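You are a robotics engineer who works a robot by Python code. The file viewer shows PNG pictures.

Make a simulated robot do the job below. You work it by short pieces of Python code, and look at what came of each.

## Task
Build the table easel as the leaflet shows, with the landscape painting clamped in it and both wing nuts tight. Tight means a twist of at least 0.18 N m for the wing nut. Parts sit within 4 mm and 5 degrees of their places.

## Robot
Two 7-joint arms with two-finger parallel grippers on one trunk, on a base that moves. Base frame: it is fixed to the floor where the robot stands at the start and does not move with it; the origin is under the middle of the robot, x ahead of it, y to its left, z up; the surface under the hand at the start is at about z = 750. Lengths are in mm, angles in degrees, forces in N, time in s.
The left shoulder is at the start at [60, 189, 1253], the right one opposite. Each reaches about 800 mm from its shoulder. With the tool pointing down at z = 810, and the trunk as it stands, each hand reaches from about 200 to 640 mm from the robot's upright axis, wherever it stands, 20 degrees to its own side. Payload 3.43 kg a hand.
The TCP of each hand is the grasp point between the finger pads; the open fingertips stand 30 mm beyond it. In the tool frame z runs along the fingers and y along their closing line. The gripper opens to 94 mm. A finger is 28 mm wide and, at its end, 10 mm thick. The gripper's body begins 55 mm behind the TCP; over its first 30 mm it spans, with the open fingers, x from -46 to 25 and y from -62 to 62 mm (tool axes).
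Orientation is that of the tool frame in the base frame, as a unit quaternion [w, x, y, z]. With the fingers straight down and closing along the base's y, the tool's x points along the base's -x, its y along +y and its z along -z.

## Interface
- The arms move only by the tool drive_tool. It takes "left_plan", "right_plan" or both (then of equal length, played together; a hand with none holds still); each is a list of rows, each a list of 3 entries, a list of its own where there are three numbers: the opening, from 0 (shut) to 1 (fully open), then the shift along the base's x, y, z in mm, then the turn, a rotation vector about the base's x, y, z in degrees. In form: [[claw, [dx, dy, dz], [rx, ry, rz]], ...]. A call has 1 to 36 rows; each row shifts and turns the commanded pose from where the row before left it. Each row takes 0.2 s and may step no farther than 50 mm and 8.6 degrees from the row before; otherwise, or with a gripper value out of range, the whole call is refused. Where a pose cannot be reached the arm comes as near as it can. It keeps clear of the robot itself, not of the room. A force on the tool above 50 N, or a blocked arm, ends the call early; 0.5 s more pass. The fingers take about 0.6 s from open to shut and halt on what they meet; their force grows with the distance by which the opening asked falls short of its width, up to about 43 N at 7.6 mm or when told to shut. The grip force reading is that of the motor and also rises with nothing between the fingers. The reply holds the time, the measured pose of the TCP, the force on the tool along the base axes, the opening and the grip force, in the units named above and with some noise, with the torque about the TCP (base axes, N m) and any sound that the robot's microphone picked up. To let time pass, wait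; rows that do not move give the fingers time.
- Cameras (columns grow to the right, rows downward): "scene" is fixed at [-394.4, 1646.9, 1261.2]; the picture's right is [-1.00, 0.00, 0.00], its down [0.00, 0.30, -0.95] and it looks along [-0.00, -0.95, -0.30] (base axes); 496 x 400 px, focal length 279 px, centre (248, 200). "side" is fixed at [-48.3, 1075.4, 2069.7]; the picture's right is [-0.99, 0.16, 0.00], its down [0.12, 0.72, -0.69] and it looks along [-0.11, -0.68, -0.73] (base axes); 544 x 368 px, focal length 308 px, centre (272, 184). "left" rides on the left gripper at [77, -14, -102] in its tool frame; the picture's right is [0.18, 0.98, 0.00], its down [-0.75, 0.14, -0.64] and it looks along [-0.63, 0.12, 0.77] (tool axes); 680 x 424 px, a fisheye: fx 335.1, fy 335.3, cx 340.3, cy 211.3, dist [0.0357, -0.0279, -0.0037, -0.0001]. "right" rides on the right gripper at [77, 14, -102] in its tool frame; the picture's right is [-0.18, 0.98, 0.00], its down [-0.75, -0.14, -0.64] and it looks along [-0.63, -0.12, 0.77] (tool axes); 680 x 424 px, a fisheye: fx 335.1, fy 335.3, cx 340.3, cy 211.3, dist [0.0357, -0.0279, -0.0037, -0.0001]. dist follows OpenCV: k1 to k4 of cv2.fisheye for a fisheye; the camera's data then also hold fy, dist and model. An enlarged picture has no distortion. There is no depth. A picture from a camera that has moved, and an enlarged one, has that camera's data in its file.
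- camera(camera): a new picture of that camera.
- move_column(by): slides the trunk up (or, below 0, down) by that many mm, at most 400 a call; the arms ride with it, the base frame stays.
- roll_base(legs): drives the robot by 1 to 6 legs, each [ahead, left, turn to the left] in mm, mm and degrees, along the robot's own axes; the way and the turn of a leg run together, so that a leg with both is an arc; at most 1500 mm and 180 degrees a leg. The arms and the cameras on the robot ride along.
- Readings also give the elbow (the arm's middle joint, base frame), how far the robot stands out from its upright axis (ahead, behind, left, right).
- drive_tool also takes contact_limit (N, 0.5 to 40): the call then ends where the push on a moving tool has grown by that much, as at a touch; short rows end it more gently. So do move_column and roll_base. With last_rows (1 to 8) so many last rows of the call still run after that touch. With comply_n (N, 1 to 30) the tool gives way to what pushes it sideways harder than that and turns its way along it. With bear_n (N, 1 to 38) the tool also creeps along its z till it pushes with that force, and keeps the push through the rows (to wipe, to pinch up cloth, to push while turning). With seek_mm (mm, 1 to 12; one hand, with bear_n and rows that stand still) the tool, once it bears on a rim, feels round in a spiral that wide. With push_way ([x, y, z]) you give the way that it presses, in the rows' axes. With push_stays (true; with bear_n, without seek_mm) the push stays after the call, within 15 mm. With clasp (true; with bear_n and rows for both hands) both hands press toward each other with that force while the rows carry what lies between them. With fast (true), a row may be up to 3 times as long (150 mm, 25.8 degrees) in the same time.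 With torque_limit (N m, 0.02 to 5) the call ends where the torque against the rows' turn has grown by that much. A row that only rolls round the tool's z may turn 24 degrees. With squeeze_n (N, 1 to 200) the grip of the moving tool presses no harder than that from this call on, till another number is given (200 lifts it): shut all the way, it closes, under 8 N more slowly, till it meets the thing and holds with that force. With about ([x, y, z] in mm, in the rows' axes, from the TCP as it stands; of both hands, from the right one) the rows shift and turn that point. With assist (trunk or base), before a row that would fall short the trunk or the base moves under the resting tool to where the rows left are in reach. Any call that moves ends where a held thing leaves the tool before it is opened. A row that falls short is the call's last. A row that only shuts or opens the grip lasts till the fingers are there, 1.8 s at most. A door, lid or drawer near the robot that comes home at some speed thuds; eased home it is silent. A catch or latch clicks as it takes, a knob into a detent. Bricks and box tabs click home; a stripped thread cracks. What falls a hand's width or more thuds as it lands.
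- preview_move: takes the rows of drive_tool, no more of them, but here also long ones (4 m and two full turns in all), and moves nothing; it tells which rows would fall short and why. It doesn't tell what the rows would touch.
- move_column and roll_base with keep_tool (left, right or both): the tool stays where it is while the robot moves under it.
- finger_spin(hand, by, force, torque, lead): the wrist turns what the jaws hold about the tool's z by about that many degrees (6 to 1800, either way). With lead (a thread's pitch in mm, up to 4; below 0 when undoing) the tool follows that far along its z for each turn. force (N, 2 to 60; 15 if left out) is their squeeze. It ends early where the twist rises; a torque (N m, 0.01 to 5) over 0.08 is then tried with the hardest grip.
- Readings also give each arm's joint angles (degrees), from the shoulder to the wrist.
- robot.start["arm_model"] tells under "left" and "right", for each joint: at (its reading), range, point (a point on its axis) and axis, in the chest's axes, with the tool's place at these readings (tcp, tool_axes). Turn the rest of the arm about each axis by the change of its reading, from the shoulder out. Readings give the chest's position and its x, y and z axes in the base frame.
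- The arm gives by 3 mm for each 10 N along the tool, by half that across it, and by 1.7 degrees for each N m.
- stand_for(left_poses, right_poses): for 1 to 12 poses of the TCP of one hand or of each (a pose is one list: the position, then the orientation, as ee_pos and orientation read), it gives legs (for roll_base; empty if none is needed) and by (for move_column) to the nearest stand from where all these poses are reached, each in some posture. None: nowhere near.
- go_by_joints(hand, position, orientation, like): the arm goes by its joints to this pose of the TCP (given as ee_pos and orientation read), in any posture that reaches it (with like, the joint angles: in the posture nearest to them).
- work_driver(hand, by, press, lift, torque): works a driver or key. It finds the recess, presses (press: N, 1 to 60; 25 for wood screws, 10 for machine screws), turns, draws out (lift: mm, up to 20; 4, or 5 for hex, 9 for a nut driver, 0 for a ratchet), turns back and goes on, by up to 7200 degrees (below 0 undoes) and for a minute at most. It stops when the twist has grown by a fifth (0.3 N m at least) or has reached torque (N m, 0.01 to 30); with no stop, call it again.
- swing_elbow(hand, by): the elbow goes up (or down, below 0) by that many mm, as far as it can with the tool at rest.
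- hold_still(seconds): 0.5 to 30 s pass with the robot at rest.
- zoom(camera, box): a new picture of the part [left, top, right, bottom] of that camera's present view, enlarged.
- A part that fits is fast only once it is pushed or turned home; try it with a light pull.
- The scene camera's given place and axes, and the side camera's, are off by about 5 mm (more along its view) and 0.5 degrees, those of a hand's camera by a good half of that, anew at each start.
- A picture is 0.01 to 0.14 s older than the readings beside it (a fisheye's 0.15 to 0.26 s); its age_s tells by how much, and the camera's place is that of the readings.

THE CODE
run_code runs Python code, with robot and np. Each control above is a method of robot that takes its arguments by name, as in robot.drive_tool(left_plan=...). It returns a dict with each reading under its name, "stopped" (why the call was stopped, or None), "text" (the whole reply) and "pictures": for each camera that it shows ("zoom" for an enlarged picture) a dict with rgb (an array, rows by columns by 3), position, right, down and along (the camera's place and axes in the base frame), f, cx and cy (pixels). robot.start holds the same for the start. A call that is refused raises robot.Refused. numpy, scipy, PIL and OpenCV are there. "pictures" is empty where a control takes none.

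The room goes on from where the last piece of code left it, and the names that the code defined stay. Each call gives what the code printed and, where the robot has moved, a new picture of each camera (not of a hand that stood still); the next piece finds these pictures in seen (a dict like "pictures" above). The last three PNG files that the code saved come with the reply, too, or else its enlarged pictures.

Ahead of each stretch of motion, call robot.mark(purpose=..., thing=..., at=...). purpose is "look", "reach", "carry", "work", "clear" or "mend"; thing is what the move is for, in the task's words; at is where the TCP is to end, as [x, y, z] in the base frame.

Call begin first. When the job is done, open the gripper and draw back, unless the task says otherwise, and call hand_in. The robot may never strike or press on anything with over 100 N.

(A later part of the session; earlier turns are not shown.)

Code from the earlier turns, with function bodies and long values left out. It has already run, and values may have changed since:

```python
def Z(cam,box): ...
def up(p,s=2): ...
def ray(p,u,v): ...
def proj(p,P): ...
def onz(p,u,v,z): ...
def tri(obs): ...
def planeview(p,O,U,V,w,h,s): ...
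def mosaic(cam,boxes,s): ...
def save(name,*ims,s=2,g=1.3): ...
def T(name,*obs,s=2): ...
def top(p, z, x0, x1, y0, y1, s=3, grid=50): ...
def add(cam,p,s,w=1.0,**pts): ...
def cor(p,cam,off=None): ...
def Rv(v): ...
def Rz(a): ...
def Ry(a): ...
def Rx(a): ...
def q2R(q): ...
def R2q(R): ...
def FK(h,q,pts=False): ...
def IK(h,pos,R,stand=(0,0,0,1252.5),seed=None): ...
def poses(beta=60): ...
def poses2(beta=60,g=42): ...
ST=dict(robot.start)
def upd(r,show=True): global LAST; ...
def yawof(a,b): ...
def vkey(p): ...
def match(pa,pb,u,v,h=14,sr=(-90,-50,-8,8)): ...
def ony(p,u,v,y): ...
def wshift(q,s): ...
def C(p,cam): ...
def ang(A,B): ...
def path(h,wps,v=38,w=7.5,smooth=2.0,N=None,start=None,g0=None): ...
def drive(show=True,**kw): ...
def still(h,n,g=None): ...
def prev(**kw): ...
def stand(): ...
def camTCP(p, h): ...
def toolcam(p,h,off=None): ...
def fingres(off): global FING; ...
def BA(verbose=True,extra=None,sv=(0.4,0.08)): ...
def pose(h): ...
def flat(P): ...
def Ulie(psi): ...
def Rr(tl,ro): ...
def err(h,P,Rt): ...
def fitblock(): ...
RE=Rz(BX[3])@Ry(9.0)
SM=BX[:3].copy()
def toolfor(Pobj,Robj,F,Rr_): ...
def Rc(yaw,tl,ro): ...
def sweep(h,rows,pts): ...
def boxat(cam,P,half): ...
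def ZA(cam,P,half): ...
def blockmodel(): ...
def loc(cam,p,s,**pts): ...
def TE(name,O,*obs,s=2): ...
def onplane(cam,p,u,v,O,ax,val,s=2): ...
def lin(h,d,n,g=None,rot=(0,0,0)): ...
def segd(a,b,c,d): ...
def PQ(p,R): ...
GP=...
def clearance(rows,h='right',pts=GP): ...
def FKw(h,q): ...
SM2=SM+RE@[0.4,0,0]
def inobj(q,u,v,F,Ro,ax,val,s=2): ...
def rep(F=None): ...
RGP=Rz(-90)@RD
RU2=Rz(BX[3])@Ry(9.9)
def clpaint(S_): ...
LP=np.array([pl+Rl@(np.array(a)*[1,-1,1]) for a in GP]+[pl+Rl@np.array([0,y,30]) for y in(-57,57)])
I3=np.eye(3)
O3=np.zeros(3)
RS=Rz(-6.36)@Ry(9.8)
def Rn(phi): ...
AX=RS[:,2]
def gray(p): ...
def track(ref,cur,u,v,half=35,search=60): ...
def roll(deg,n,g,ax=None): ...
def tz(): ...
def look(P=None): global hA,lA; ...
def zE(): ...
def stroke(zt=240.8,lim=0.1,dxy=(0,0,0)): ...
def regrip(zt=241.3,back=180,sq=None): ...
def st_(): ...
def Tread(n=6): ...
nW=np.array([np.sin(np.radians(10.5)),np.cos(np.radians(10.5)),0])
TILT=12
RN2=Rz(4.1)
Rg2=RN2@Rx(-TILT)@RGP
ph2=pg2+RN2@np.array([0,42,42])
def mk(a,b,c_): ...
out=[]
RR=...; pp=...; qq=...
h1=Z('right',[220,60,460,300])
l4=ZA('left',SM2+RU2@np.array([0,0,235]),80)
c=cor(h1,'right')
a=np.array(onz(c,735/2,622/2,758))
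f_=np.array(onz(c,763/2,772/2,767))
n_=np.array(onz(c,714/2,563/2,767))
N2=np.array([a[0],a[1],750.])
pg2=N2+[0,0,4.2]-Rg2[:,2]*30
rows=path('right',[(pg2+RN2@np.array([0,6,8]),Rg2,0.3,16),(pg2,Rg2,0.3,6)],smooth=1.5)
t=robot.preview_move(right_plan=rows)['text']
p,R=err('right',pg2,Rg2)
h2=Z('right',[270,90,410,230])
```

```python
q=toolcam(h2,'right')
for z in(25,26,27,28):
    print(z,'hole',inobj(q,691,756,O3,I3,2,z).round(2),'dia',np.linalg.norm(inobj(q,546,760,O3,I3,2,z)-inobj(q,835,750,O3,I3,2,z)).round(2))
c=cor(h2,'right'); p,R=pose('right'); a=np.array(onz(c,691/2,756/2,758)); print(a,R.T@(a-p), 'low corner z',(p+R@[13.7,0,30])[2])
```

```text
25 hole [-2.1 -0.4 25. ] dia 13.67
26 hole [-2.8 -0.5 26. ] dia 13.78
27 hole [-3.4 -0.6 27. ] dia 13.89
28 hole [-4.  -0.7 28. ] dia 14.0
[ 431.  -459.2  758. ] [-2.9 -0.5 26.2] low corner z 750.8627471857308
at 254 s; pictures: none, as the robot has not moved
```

```python
d=RN2@np.array([-0.4,-3.5,0])
r=drive(right_plan=[[0.26,[float(a) for a in d],[0,0,0]],[0.24,[0,0,0],[0,0,0]],[0.0,[0,0,0],[0,0,0]]]+still('right',2,0.0),squeeze_n=25); print(ST['stands out'],ST['right_elbow'])
p,R=err('right',pg2,Rg2)
h2=Z('right',[270,90,410,230]); save('a.png',h2)
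```

```text
time: 255.6
left_ee_pos: [536.3, 208.3, 1111.1]
left_orientation: [0.218, 0.591, 0.758, -0.171]
left_contact_force: [-0.8, 0.2, -0.8]
left_mean force: [0.1, 0.15, 0.03]
left_torque: [0.0, 0.01, 0.0]
left_opening: 93.8
left_grasp_force: 0.1
left_joint angles: [33.4, 9.5, 51.0, 104.9, 52.5, 39.3, -157.8]
right_ee_pos: [429.2, -453.8, 784.7]
right_orientation: [0.078, 0.677, 0.729, -0.07]
right_contact_force: [-0.2, -0.2, -0.2]
right_mean force: [0.11, -0.08, -0.01]
right_torque: [0.02, -0.02, 0.0]
right_opening: 12.8
right_grasp_force: 25.4
right_joint angles: [51.5, 73.6, 51.7, 65.5, 17.7, -21.7, 17.2]
right joints allow a turn about the tool's z of: [220.0, -190.0]
robot x, y, heading: [211.4, -29.7, -0.1]
chest position: [213.3, -32.2, 1333.4]
[387.0, 251.0, 396.0, 468.0] [432.6, -424.5, 1260.0]
err [-2.4  3.3 -0.8] [-0.26, 0.08, -0.11]
at 256 s; pictures: scene, right, side, a.png
```

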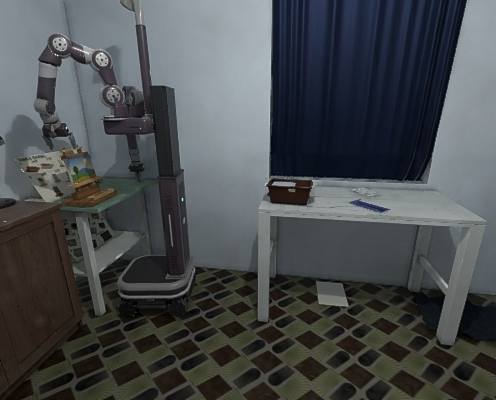

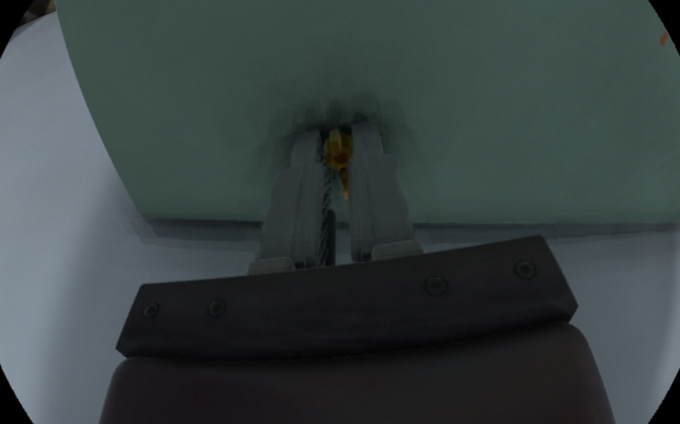

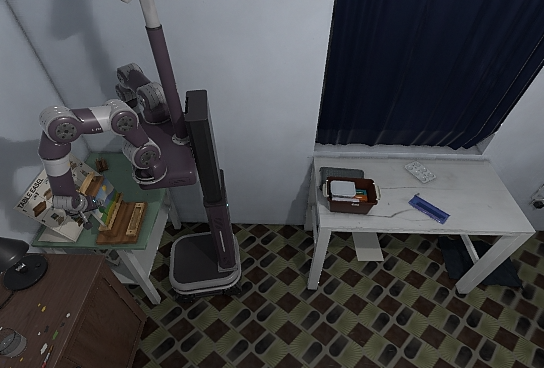

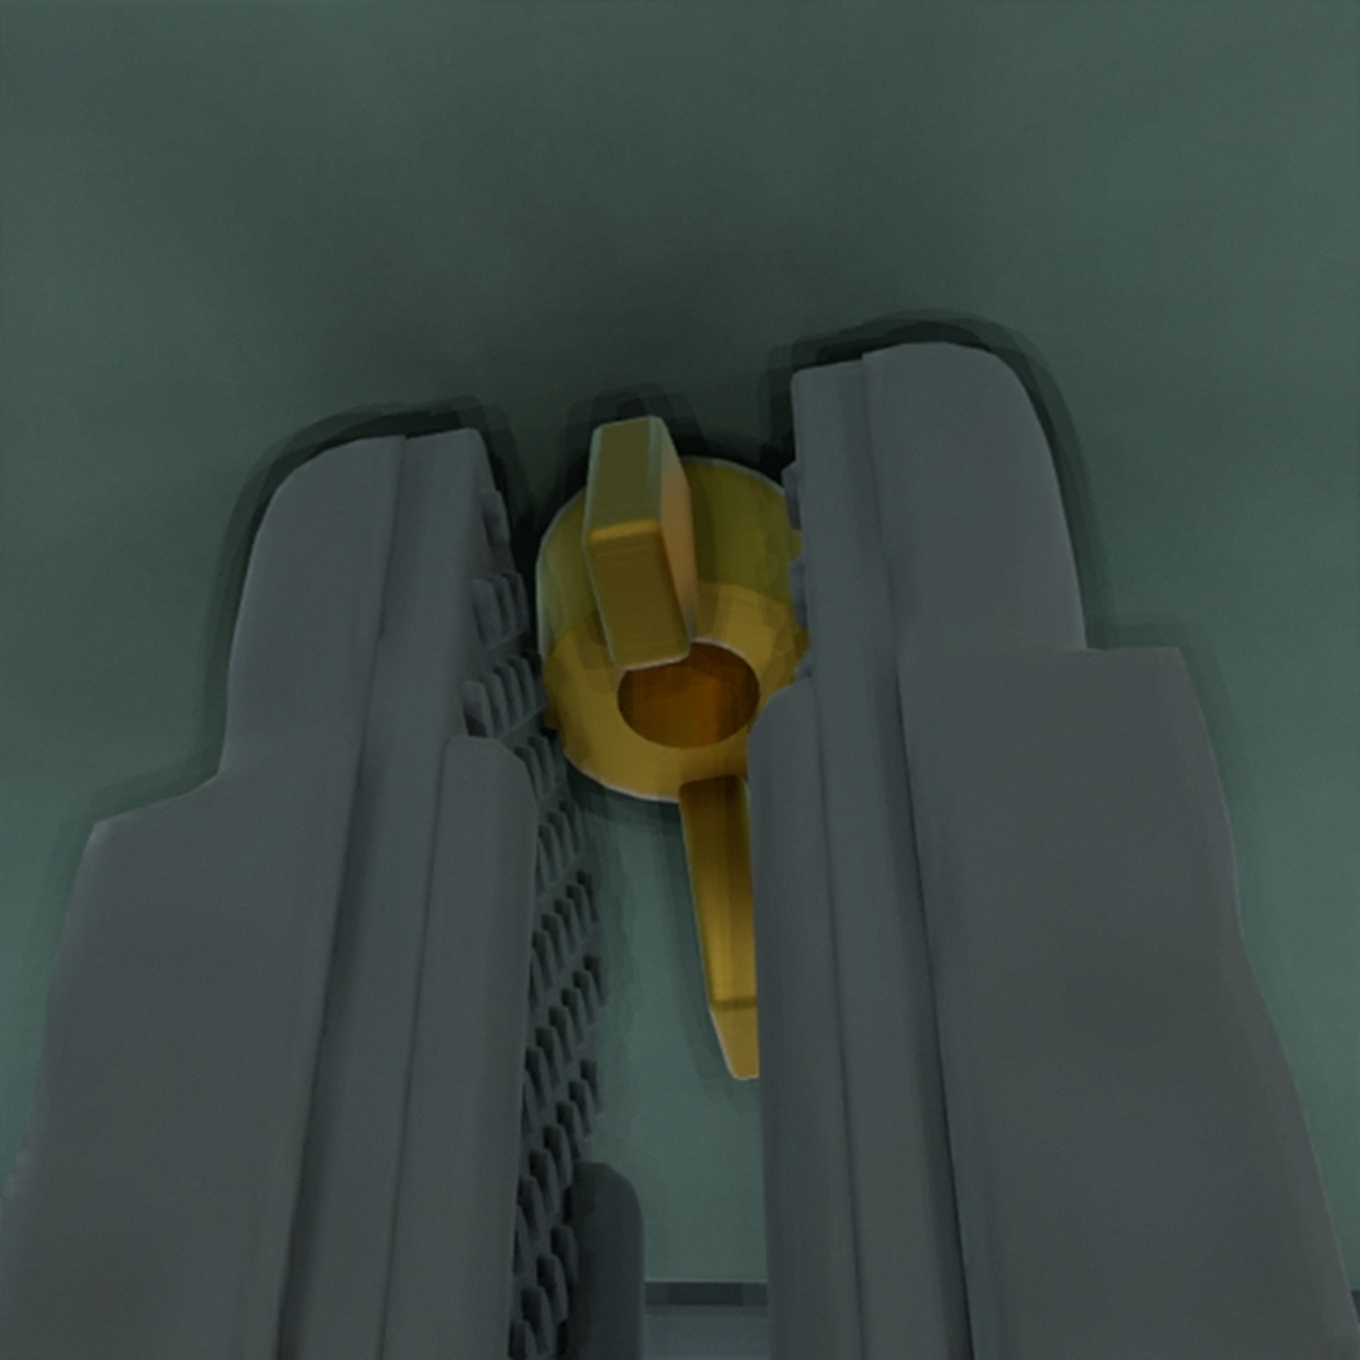

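```python
q=toolcam(h2,'right'); p,R=pose('right')
top=inobj(q,688,695,O3,I3,2,25.7); print(top)
RinN=(Rx(-TILT)@RGP).T
FN2=top+8*(RinN@[0,0,-1]); print(FN2)
RS2=Rz(-6.36)@Ry(9.2); AX2=RS2[:,2]
TR=SM+RE@np.array([-0.1,-54.7,253.6])
def Tn(phi,h): return toolfor(TR+AX2*h,RS2@Rz(phi),FN2,RinN)
Ph,Rh=Tn(205,6)
wps=[(p+[0,3,12],None,0,12),(p+[-2,42,50],None,0,25),(np.array([430,-345,890]),Rz(25)@RGP,0,40),(np.array([480,-280,1010]),Rz(80)@RGP,0,42),(np.array([560,-160,1130]),Rz(-6.36)@Ry(7)@Rz(145)@RGP,0,42),(Tn(192,26)[0]+RS2@[0,-5,0],Tn(192,26)[1],0,32),(Ph,Rh,0,10)]
rows=path('right',wps,w=8.5,smooth=2.0)
NP=[[0,0,34],[16,0,31],[-16,0,31]]
print(len(rows),clearance(rows,pts=GP+NP)); t=robot.preview_move(right_plan=rows[:36])['text']; print(t)
S_=sweep('right',rows,GP+NP).reshape(len(rows),-1,3); print(clpaint(S_)); print([round(np.linalg.norm(s[:,None]-LP[None],axis=2).min()) for s in S_])
print([int(((s-N2)@nW).min()+70) for s in S_][:14])
pp,RR=p.copy(),R.copy(); qq=np.array(ST['right_joint angles']); out=[]
for g,dp,dr in rows[:14]:
    pp=pp+dp; RR=Rv(dr)@RR
    qq,e=IK('right',pp,RR,(214,-29.7,0,1333),qq); P=FK('right',qq,True)[2]+[214,-29.7,1333]; out.append(int(((P-N2)@nW)[3:].min()+70))
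print(out)
```

```text
[ 0.7 -0.  25.7]
[ 2.4 -0.  33.5]
30 [270, 268, 258, 247, 240, 240, 247, 239, 230, 224, 220, 215, 197, 178, 157, 137, 122, 112, 110, 107, 96, 79, 59, 42, 29, 24, 20, 13, 6, 4]
every row is in reach
[266, 261, 250, 236, 225, 218, 214, 214, 203, 193, 184, 177, 163, 148, 134, 125, 112, 100, 93, 93, 95, 90, 85, 82, 83, 85, 83, 76, 69, 67]
[546, 538, 520, 498, 474, 452, 434, 422, 415, 411, 410, 407, 395, 384, 370, 350, 330, 312, 297, 285, 275, 265, 255, 247, 240, 230, 224, 223, 219, 217]
[25, 30, 43, 59, 74, 88, 102, 114, 123, 135, 147, 162, 178, 195]
[89, 90, 98, 111, 123, 133, 146, 161, 177, 193, 209, 224, 239, 255]
at 256 s; pictures: scene, side
```

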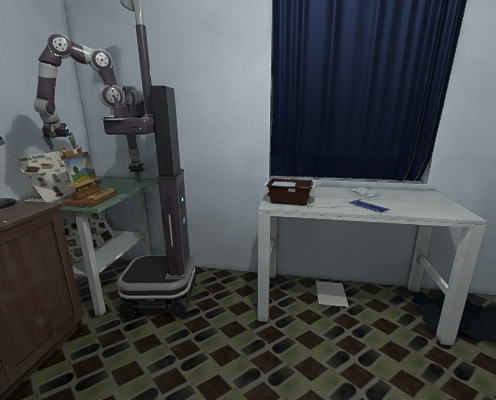

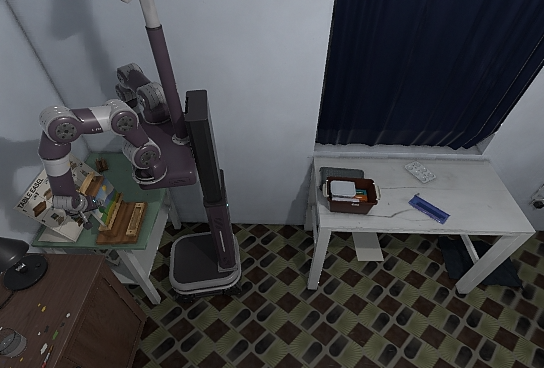

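```python
wps[0]=(p+[0,7,12],None,0,12)
rows=path('right',wps,w=8.5,smooth=2.0)
t=robot.preview_move(right_plan=rows)['text']; assert 'every row' in t
robot.mark(purpose='carry',thing='wing nut',at=[float(a) for a in Tn(205,0)[0]])
r=drive(right_plan=rows)
err('right',Ph,Rh); rep(FN2)
h3=Z('right',[270,70,410,210]); l3=ZA('left',TR+AX*3,35)
save('a.png',h3); save('b.png',l3)
```

```text
time: 263.1
left_ee_pos: [536.1, 208.8, 1111.5]
left_orientation: [0.218, 0.591, 0.758, -0.171]
left_contact_force: [-0.8, 0.8, 0.1]
left_torque: [0.0, 0.03, 0.01]
left_opening: 93.8
left_grasp_force: 0.0
left_joint angles: [33.5, 9.7, 49.8, 105.9, 52.5, 39.3, -157.8]
right_ee_pos: [617.1, -49.5, 1113.3]
right_orientation: [-0.022, 0.797, -0.583, -0.157]
right_contact_force: [0.3, 0.0, -0.5]
right_torque: [0.02, 0.01, -0.01]
right_opening: 12.8
right_grasp_force: 24.8
right_joint angles: [-17.7, 19.0, 52.1, 70.5, 21.4, 49.3, -105.5]
right joints allow a turn about the tool's z of: [280.0, -70.0]
robot x, y, heading: [211.4, -29.7, -0.1]
chest position: [214.6, -29.2, 1331.1]
err [-1.4 -0.2 -0.1] [-0.18, -0.22, 0.15]
obj [  1.2 -54.2 259.9] F [ 0.4  0.  -0.4] T(Ncm) [ 2.   1.2 -0.7]
at 263 s; pictures: scene, right, side, a.png, b.png
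```

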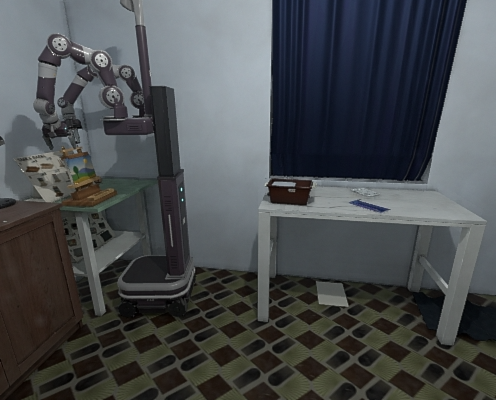

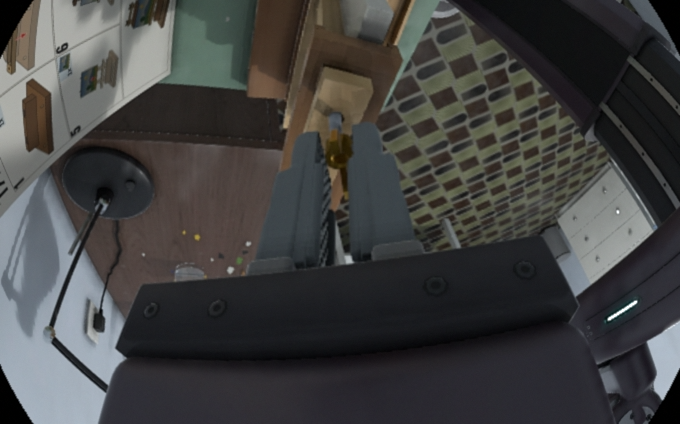

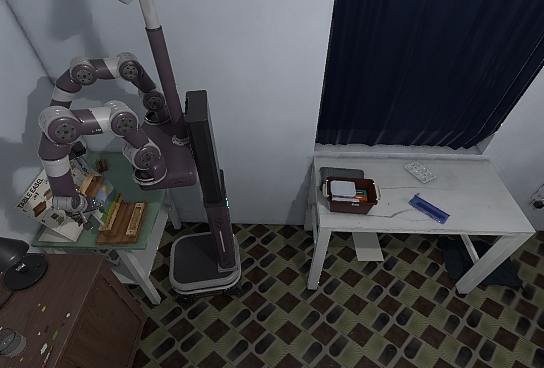

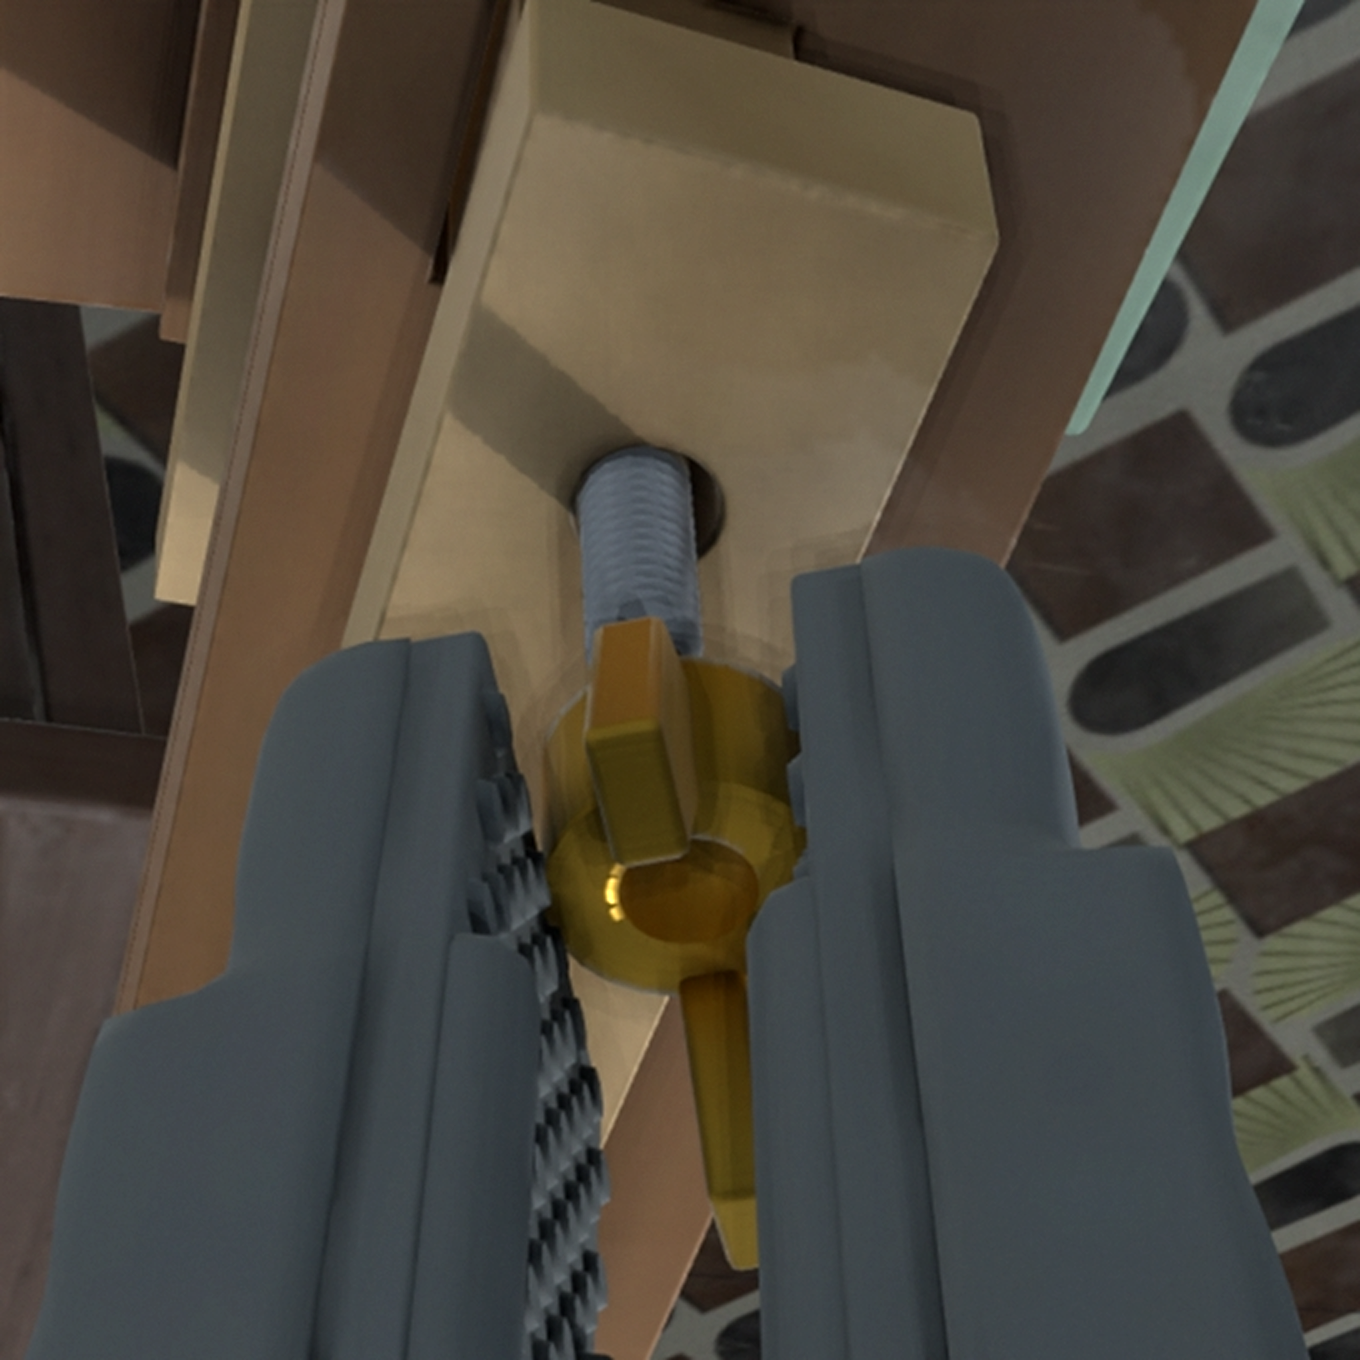

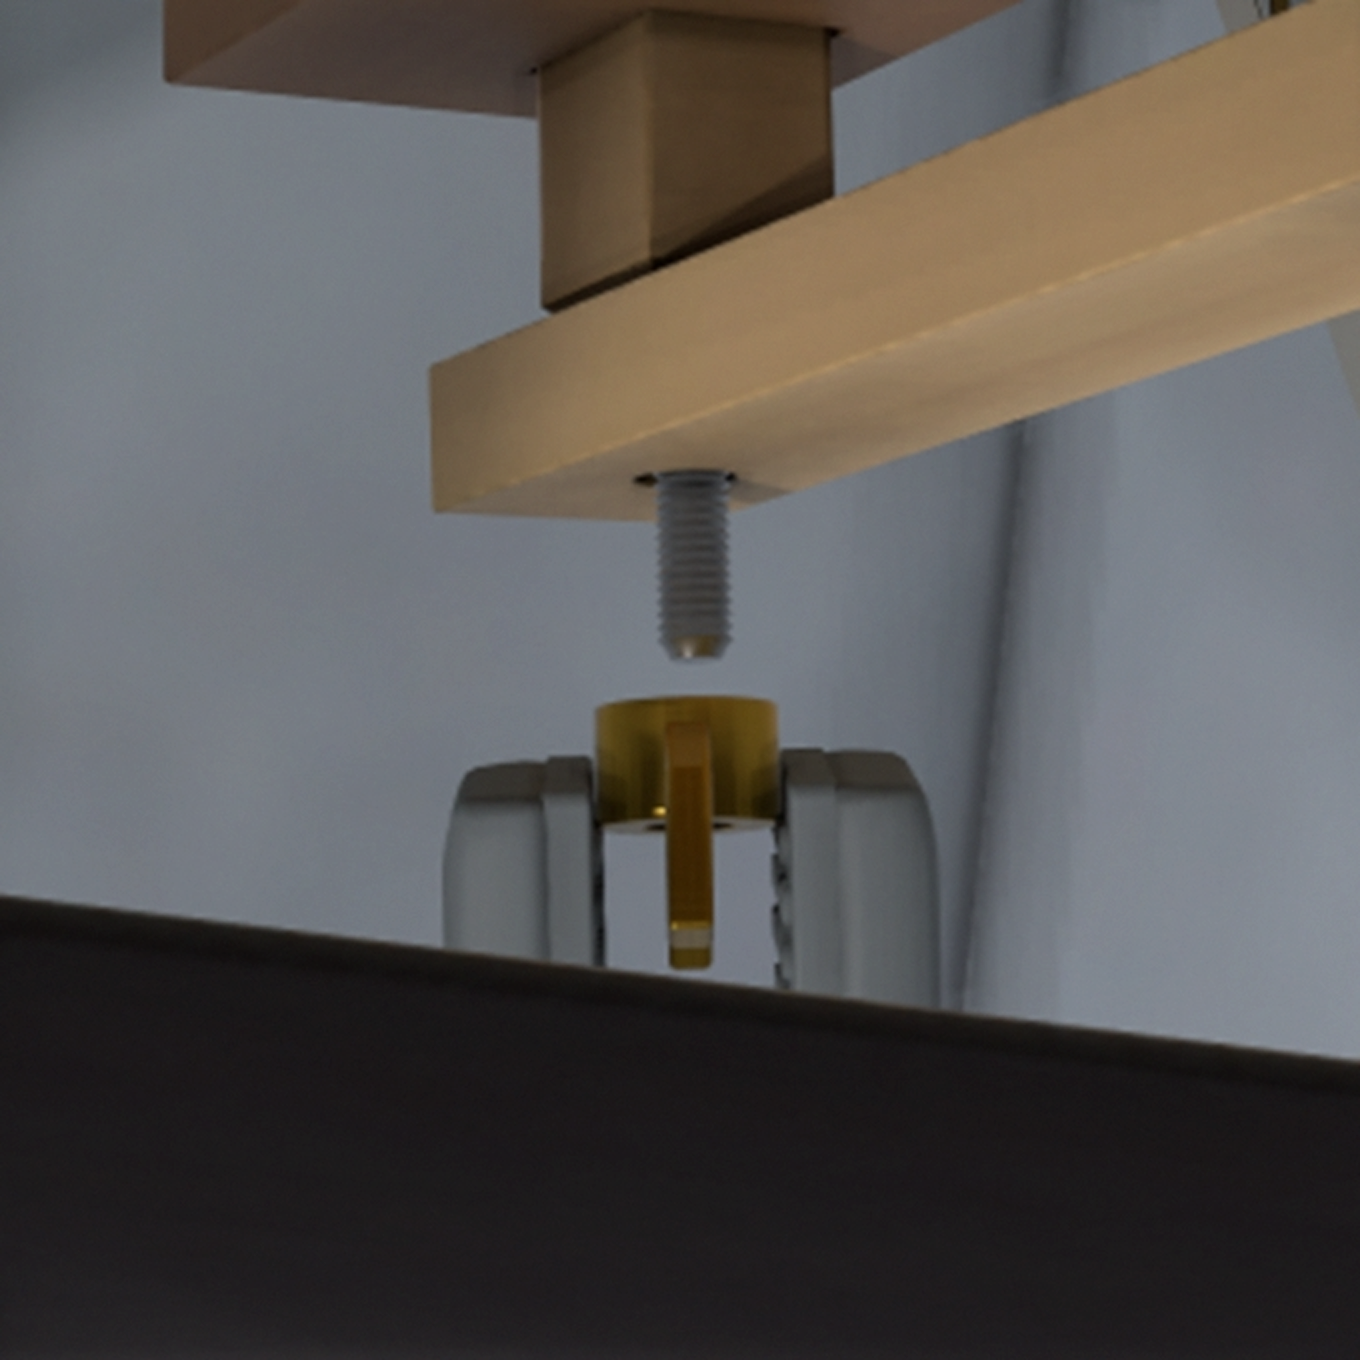

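```python
q=toolcam(h3,'right'); p,R=pose('right')
top=inobj(q,688,893,O3,I3,2,25.3); FN2=top+8.9*(RinN@[0,0,-1]); print(top,FN2)
def io(u,v,z): return inobj(q,u,v,FN2,RinN,2,z).round(2)
print('nut bottom near edge',io(683,659,0),'top far edge',io(690,992,8.9))
print('bar hole near',io(645,447,-17.5),'right',io(724,508,-17.5),'left',io(572,510,-17.5),'stud L',io(578,505,-17.5),'stud R',io(692,495,-17.5),'stud near',io(634,453,-17.5))
print('bar corners',io(535,112,-17.5),io(998,237,-17.5))
print('stud R edge at tip shoulder',io(703,640,-5.5))
print(onplane('left',l3,696,655,SM,1,-54.5).round(2),onplane('left',l3,686,707,SM,1,-54.5).round(2),onplane('left',l3,692,479,SM,1,-54.5).round(2),onplane('left',l3,688,822,SM,1,-54.5).round(2))
print((RE.T@R@RinN).round(2))
```

```text
[ 1.  -0.  25.3] [ 2.8 -0.  34. ]
nut bottom near edge [1.4 6.6 0. ] top far edge [-1.1 -6.5  8.9]
bar hole near [  0.1   6.5 -17.5] right [  3.5   2.  -17.5] left [ -4.3   3.5 -17.5] stud L [ -3.9   3.8 -17.5] stud R [  2.    3.1 -17.5] stud near [ -0.5   6.2 -17.5]
bar corners [ -1.5  25.3 -17.5] [ 19.1  14.5 -17.5]
stud R edge at tip shoulder [ 2.   3.2 -5.5]
[  0.3 -54.5 254.4] [ -0.6 -54.5 258.4] [  0.3 -54.5 240.8] [ -0.6 -54.5 267.1]
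[[-0.9  0.4  0. ]
 [-0.4 -0.9 -0. ]
 [ 0.  -0.   1. ]]
at 263 s; pictures: none, as the robot has not moved
```

```python
href=h3
rows=lin('right',RE@np.array([1.9,-2.1,0])-AX2*2.8,2)
r=drive(False,right_plan=rows); rep(FN2)
h3=Z('right',[270,70,410,210]); l3=ZA('left',TR+AX*3,35)
save('a.png',h3); save('b.png',l3)
```

```text
obj [  1.1 -57.  255.5] F [ 0.2  0.  -0.1] T(Ncm) [-1.5 -0.1  2.8]
at 264 s; pictures: scene, right, side, a.png, b.png
```

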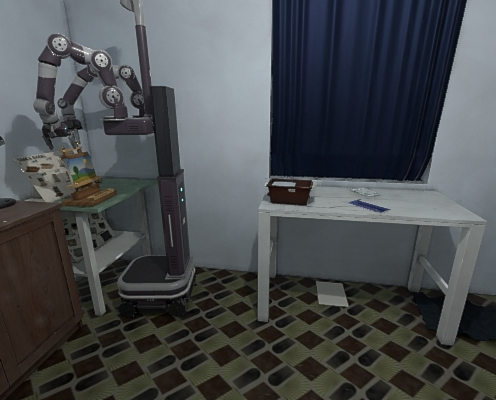

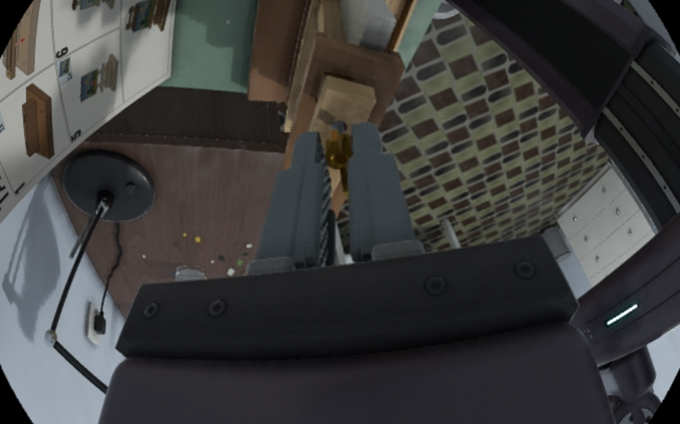

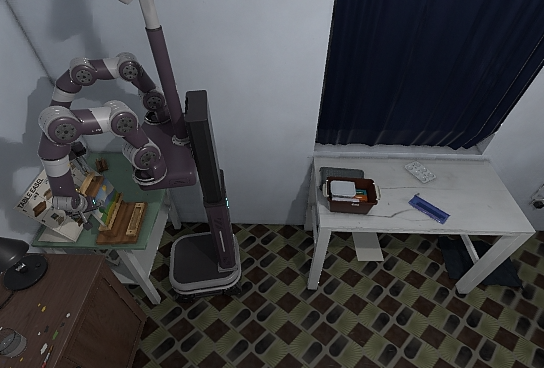

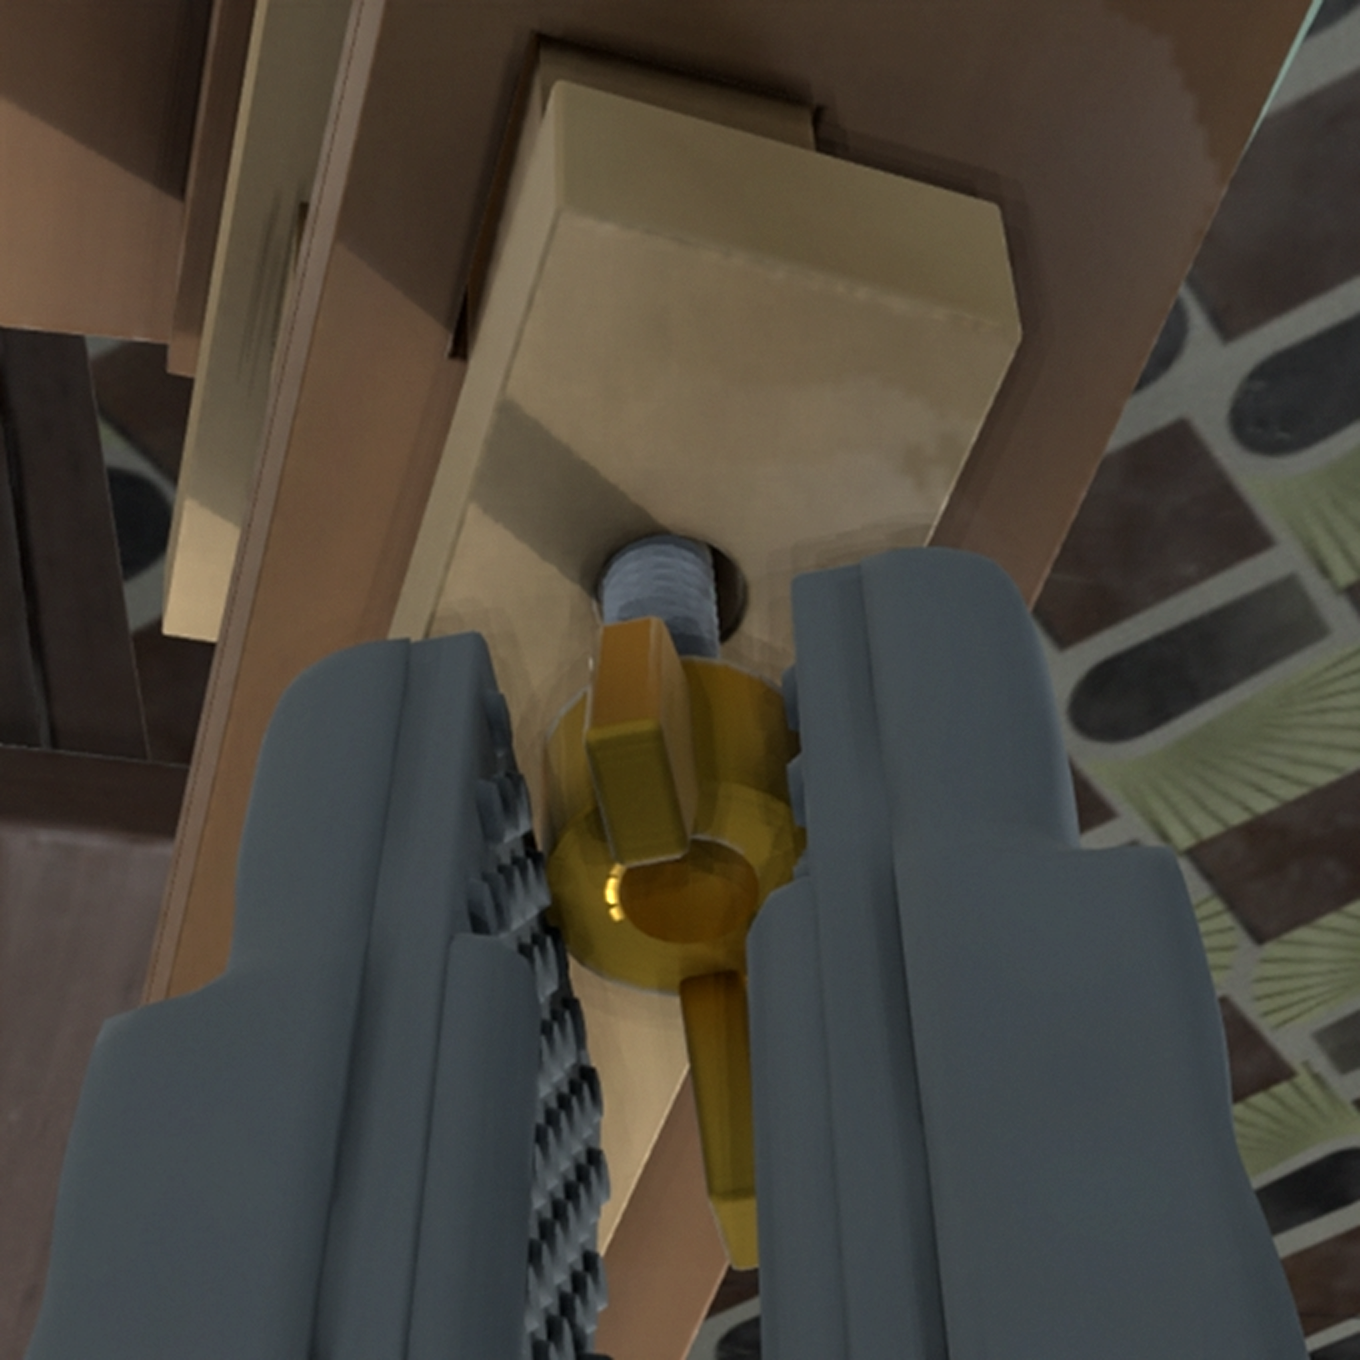

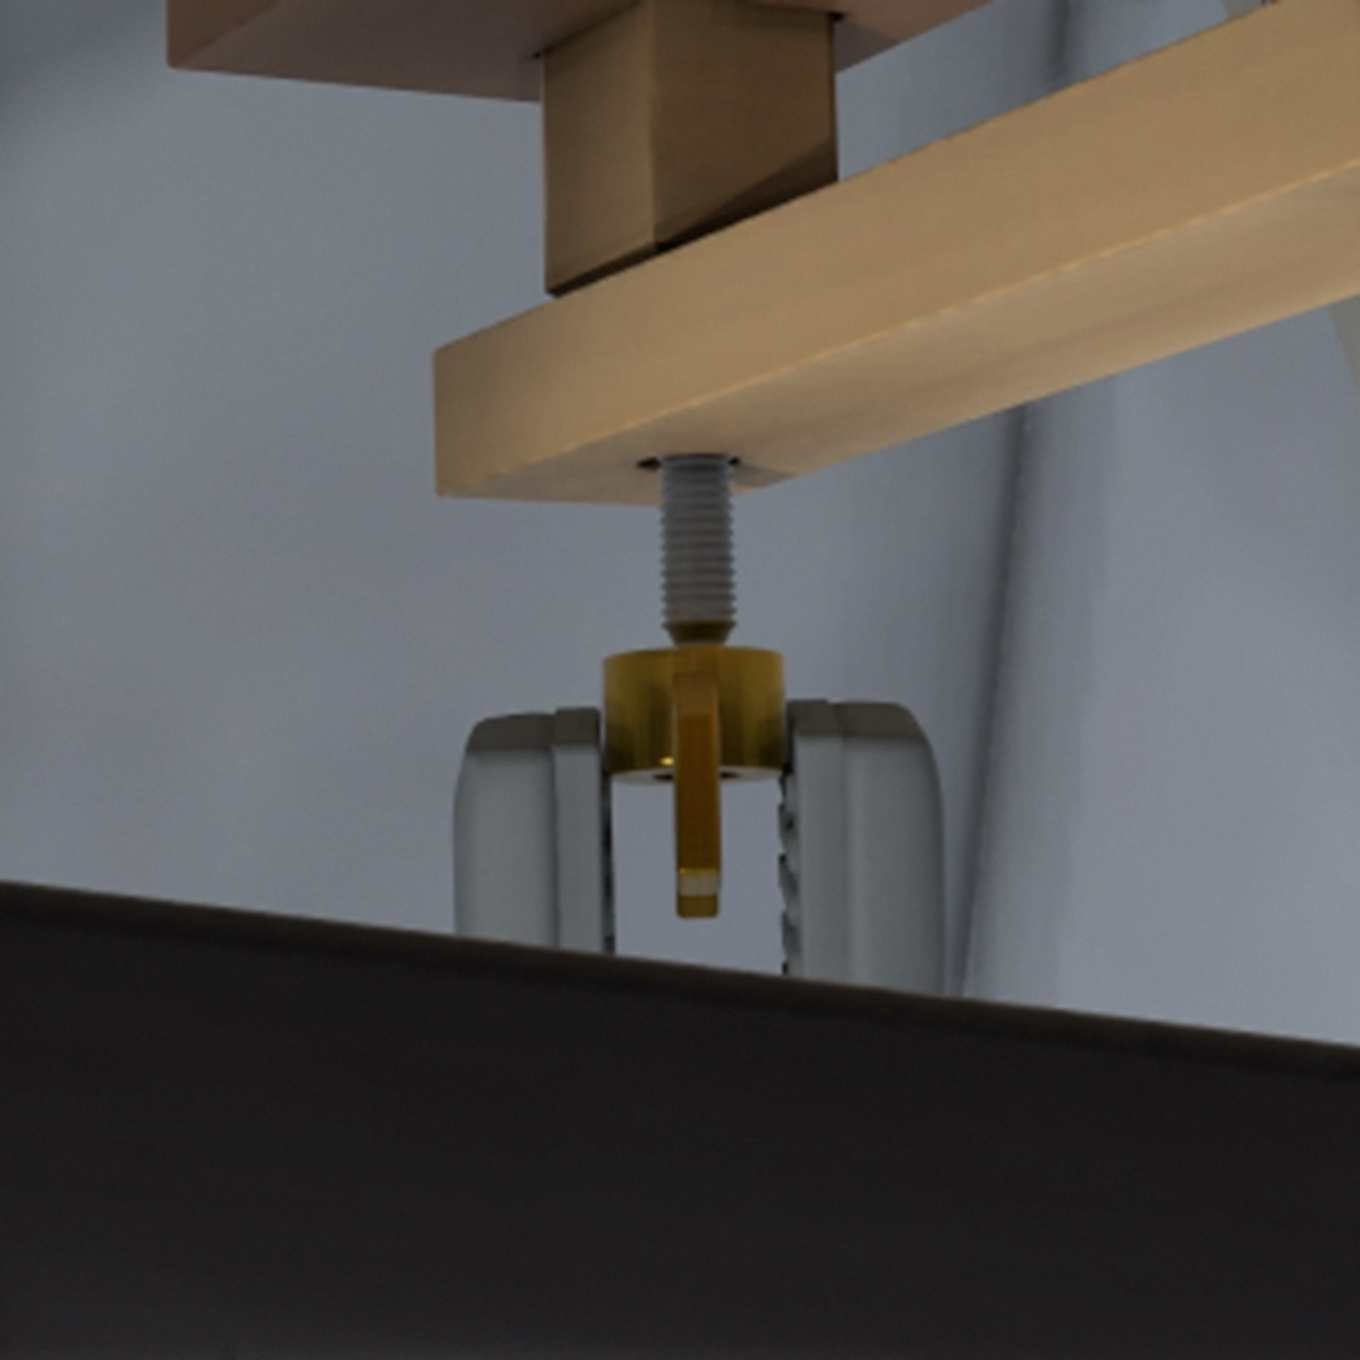

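```python
q=toolcam(h3,'right')
print('stud L',io(604,592,-14.9),'stud R',io(714,582,-14.9),'stud near',io(659,540,-14.9))
def cone(deg,n,g,ax,pivot=None):
    p,R=pose('right'); piv=p+R@FN2 if pivot is None else pivot
    rows=[]; d=p-piv
    for k in range(n):
        dr=ax*deg/n; d2=Rv(dr)@d; rows.append([g,[float(a) for a in d2-d],[float(a) for a in dr]]); d=d2
    return rows
rows=cone(204,24,0.0,-AX2); print(robot.preview_move(right_plan=rows)['text'])
S_=sweep('right',rows,GP).reshape(len(rows),-1,3); print([round(np.linalg.norm(s[:,None]-LP[None],axis=2).min()) for s in S_]); print([round(((s-SM)@RE)[4:,2].min()) for s in S_])
```

```text
stud L [ -3.4   0.  -14.9] stud R [  2.4  -0.6 -14.9] stud near [  0.1   2.6 -14.9]
every row is in reach
[220, 215, 210, 206, 202, 200, 198, 195, 194, 195, 197, 194, 191, 183, 170, 160, 155, 154, 148, 141, 139, 142, 143, 146]
[337, 337, 337, 337, 337, 337, 337, 337, 338, 338, 338, 338, 338, 338, 338, 338, 338, 338, 338, 338, 338, 338, 338, 338]
at 264 s; pictures: scene, side
```

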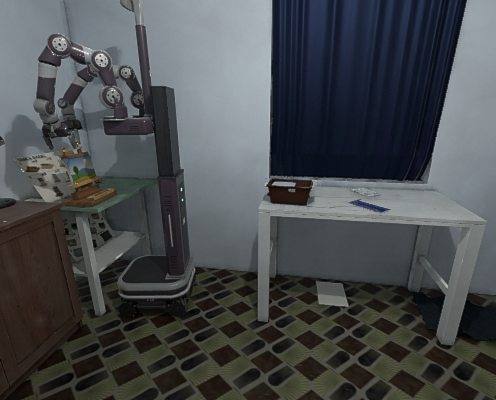

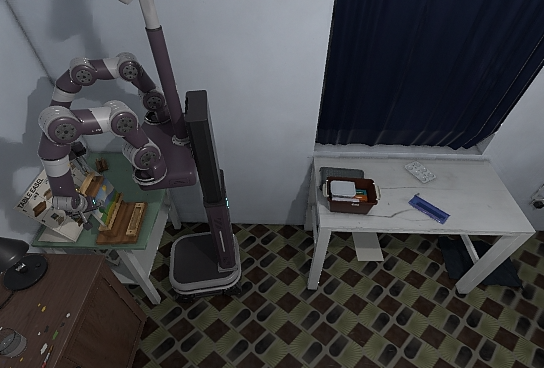

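```python
rows=lin('right',-AX2*4,4)+lin('right',-AX2*8,5)
r=drive(False,right_plan=rows,contact_limit=3); rep(FN2); print(r['stopped'])
h3=Z('right',[270,70,410,210]); l3=ZA('left',TR+AX*3,35)
save('a.png',h3); save('b.png',l3)
```

```text
obj [  1.  -56.4 244.3] F [-0.1  2.  -1.8] T(Ncm) [ 1.2 -1.9  0.2]
stopped in row 9 (right hand): the force on the tool changed by as much as was asked; the commanded pose now lies on the row's line, as far along as the tool got
at 266 s; pictures: scene, right, side, a.png, b.png
```

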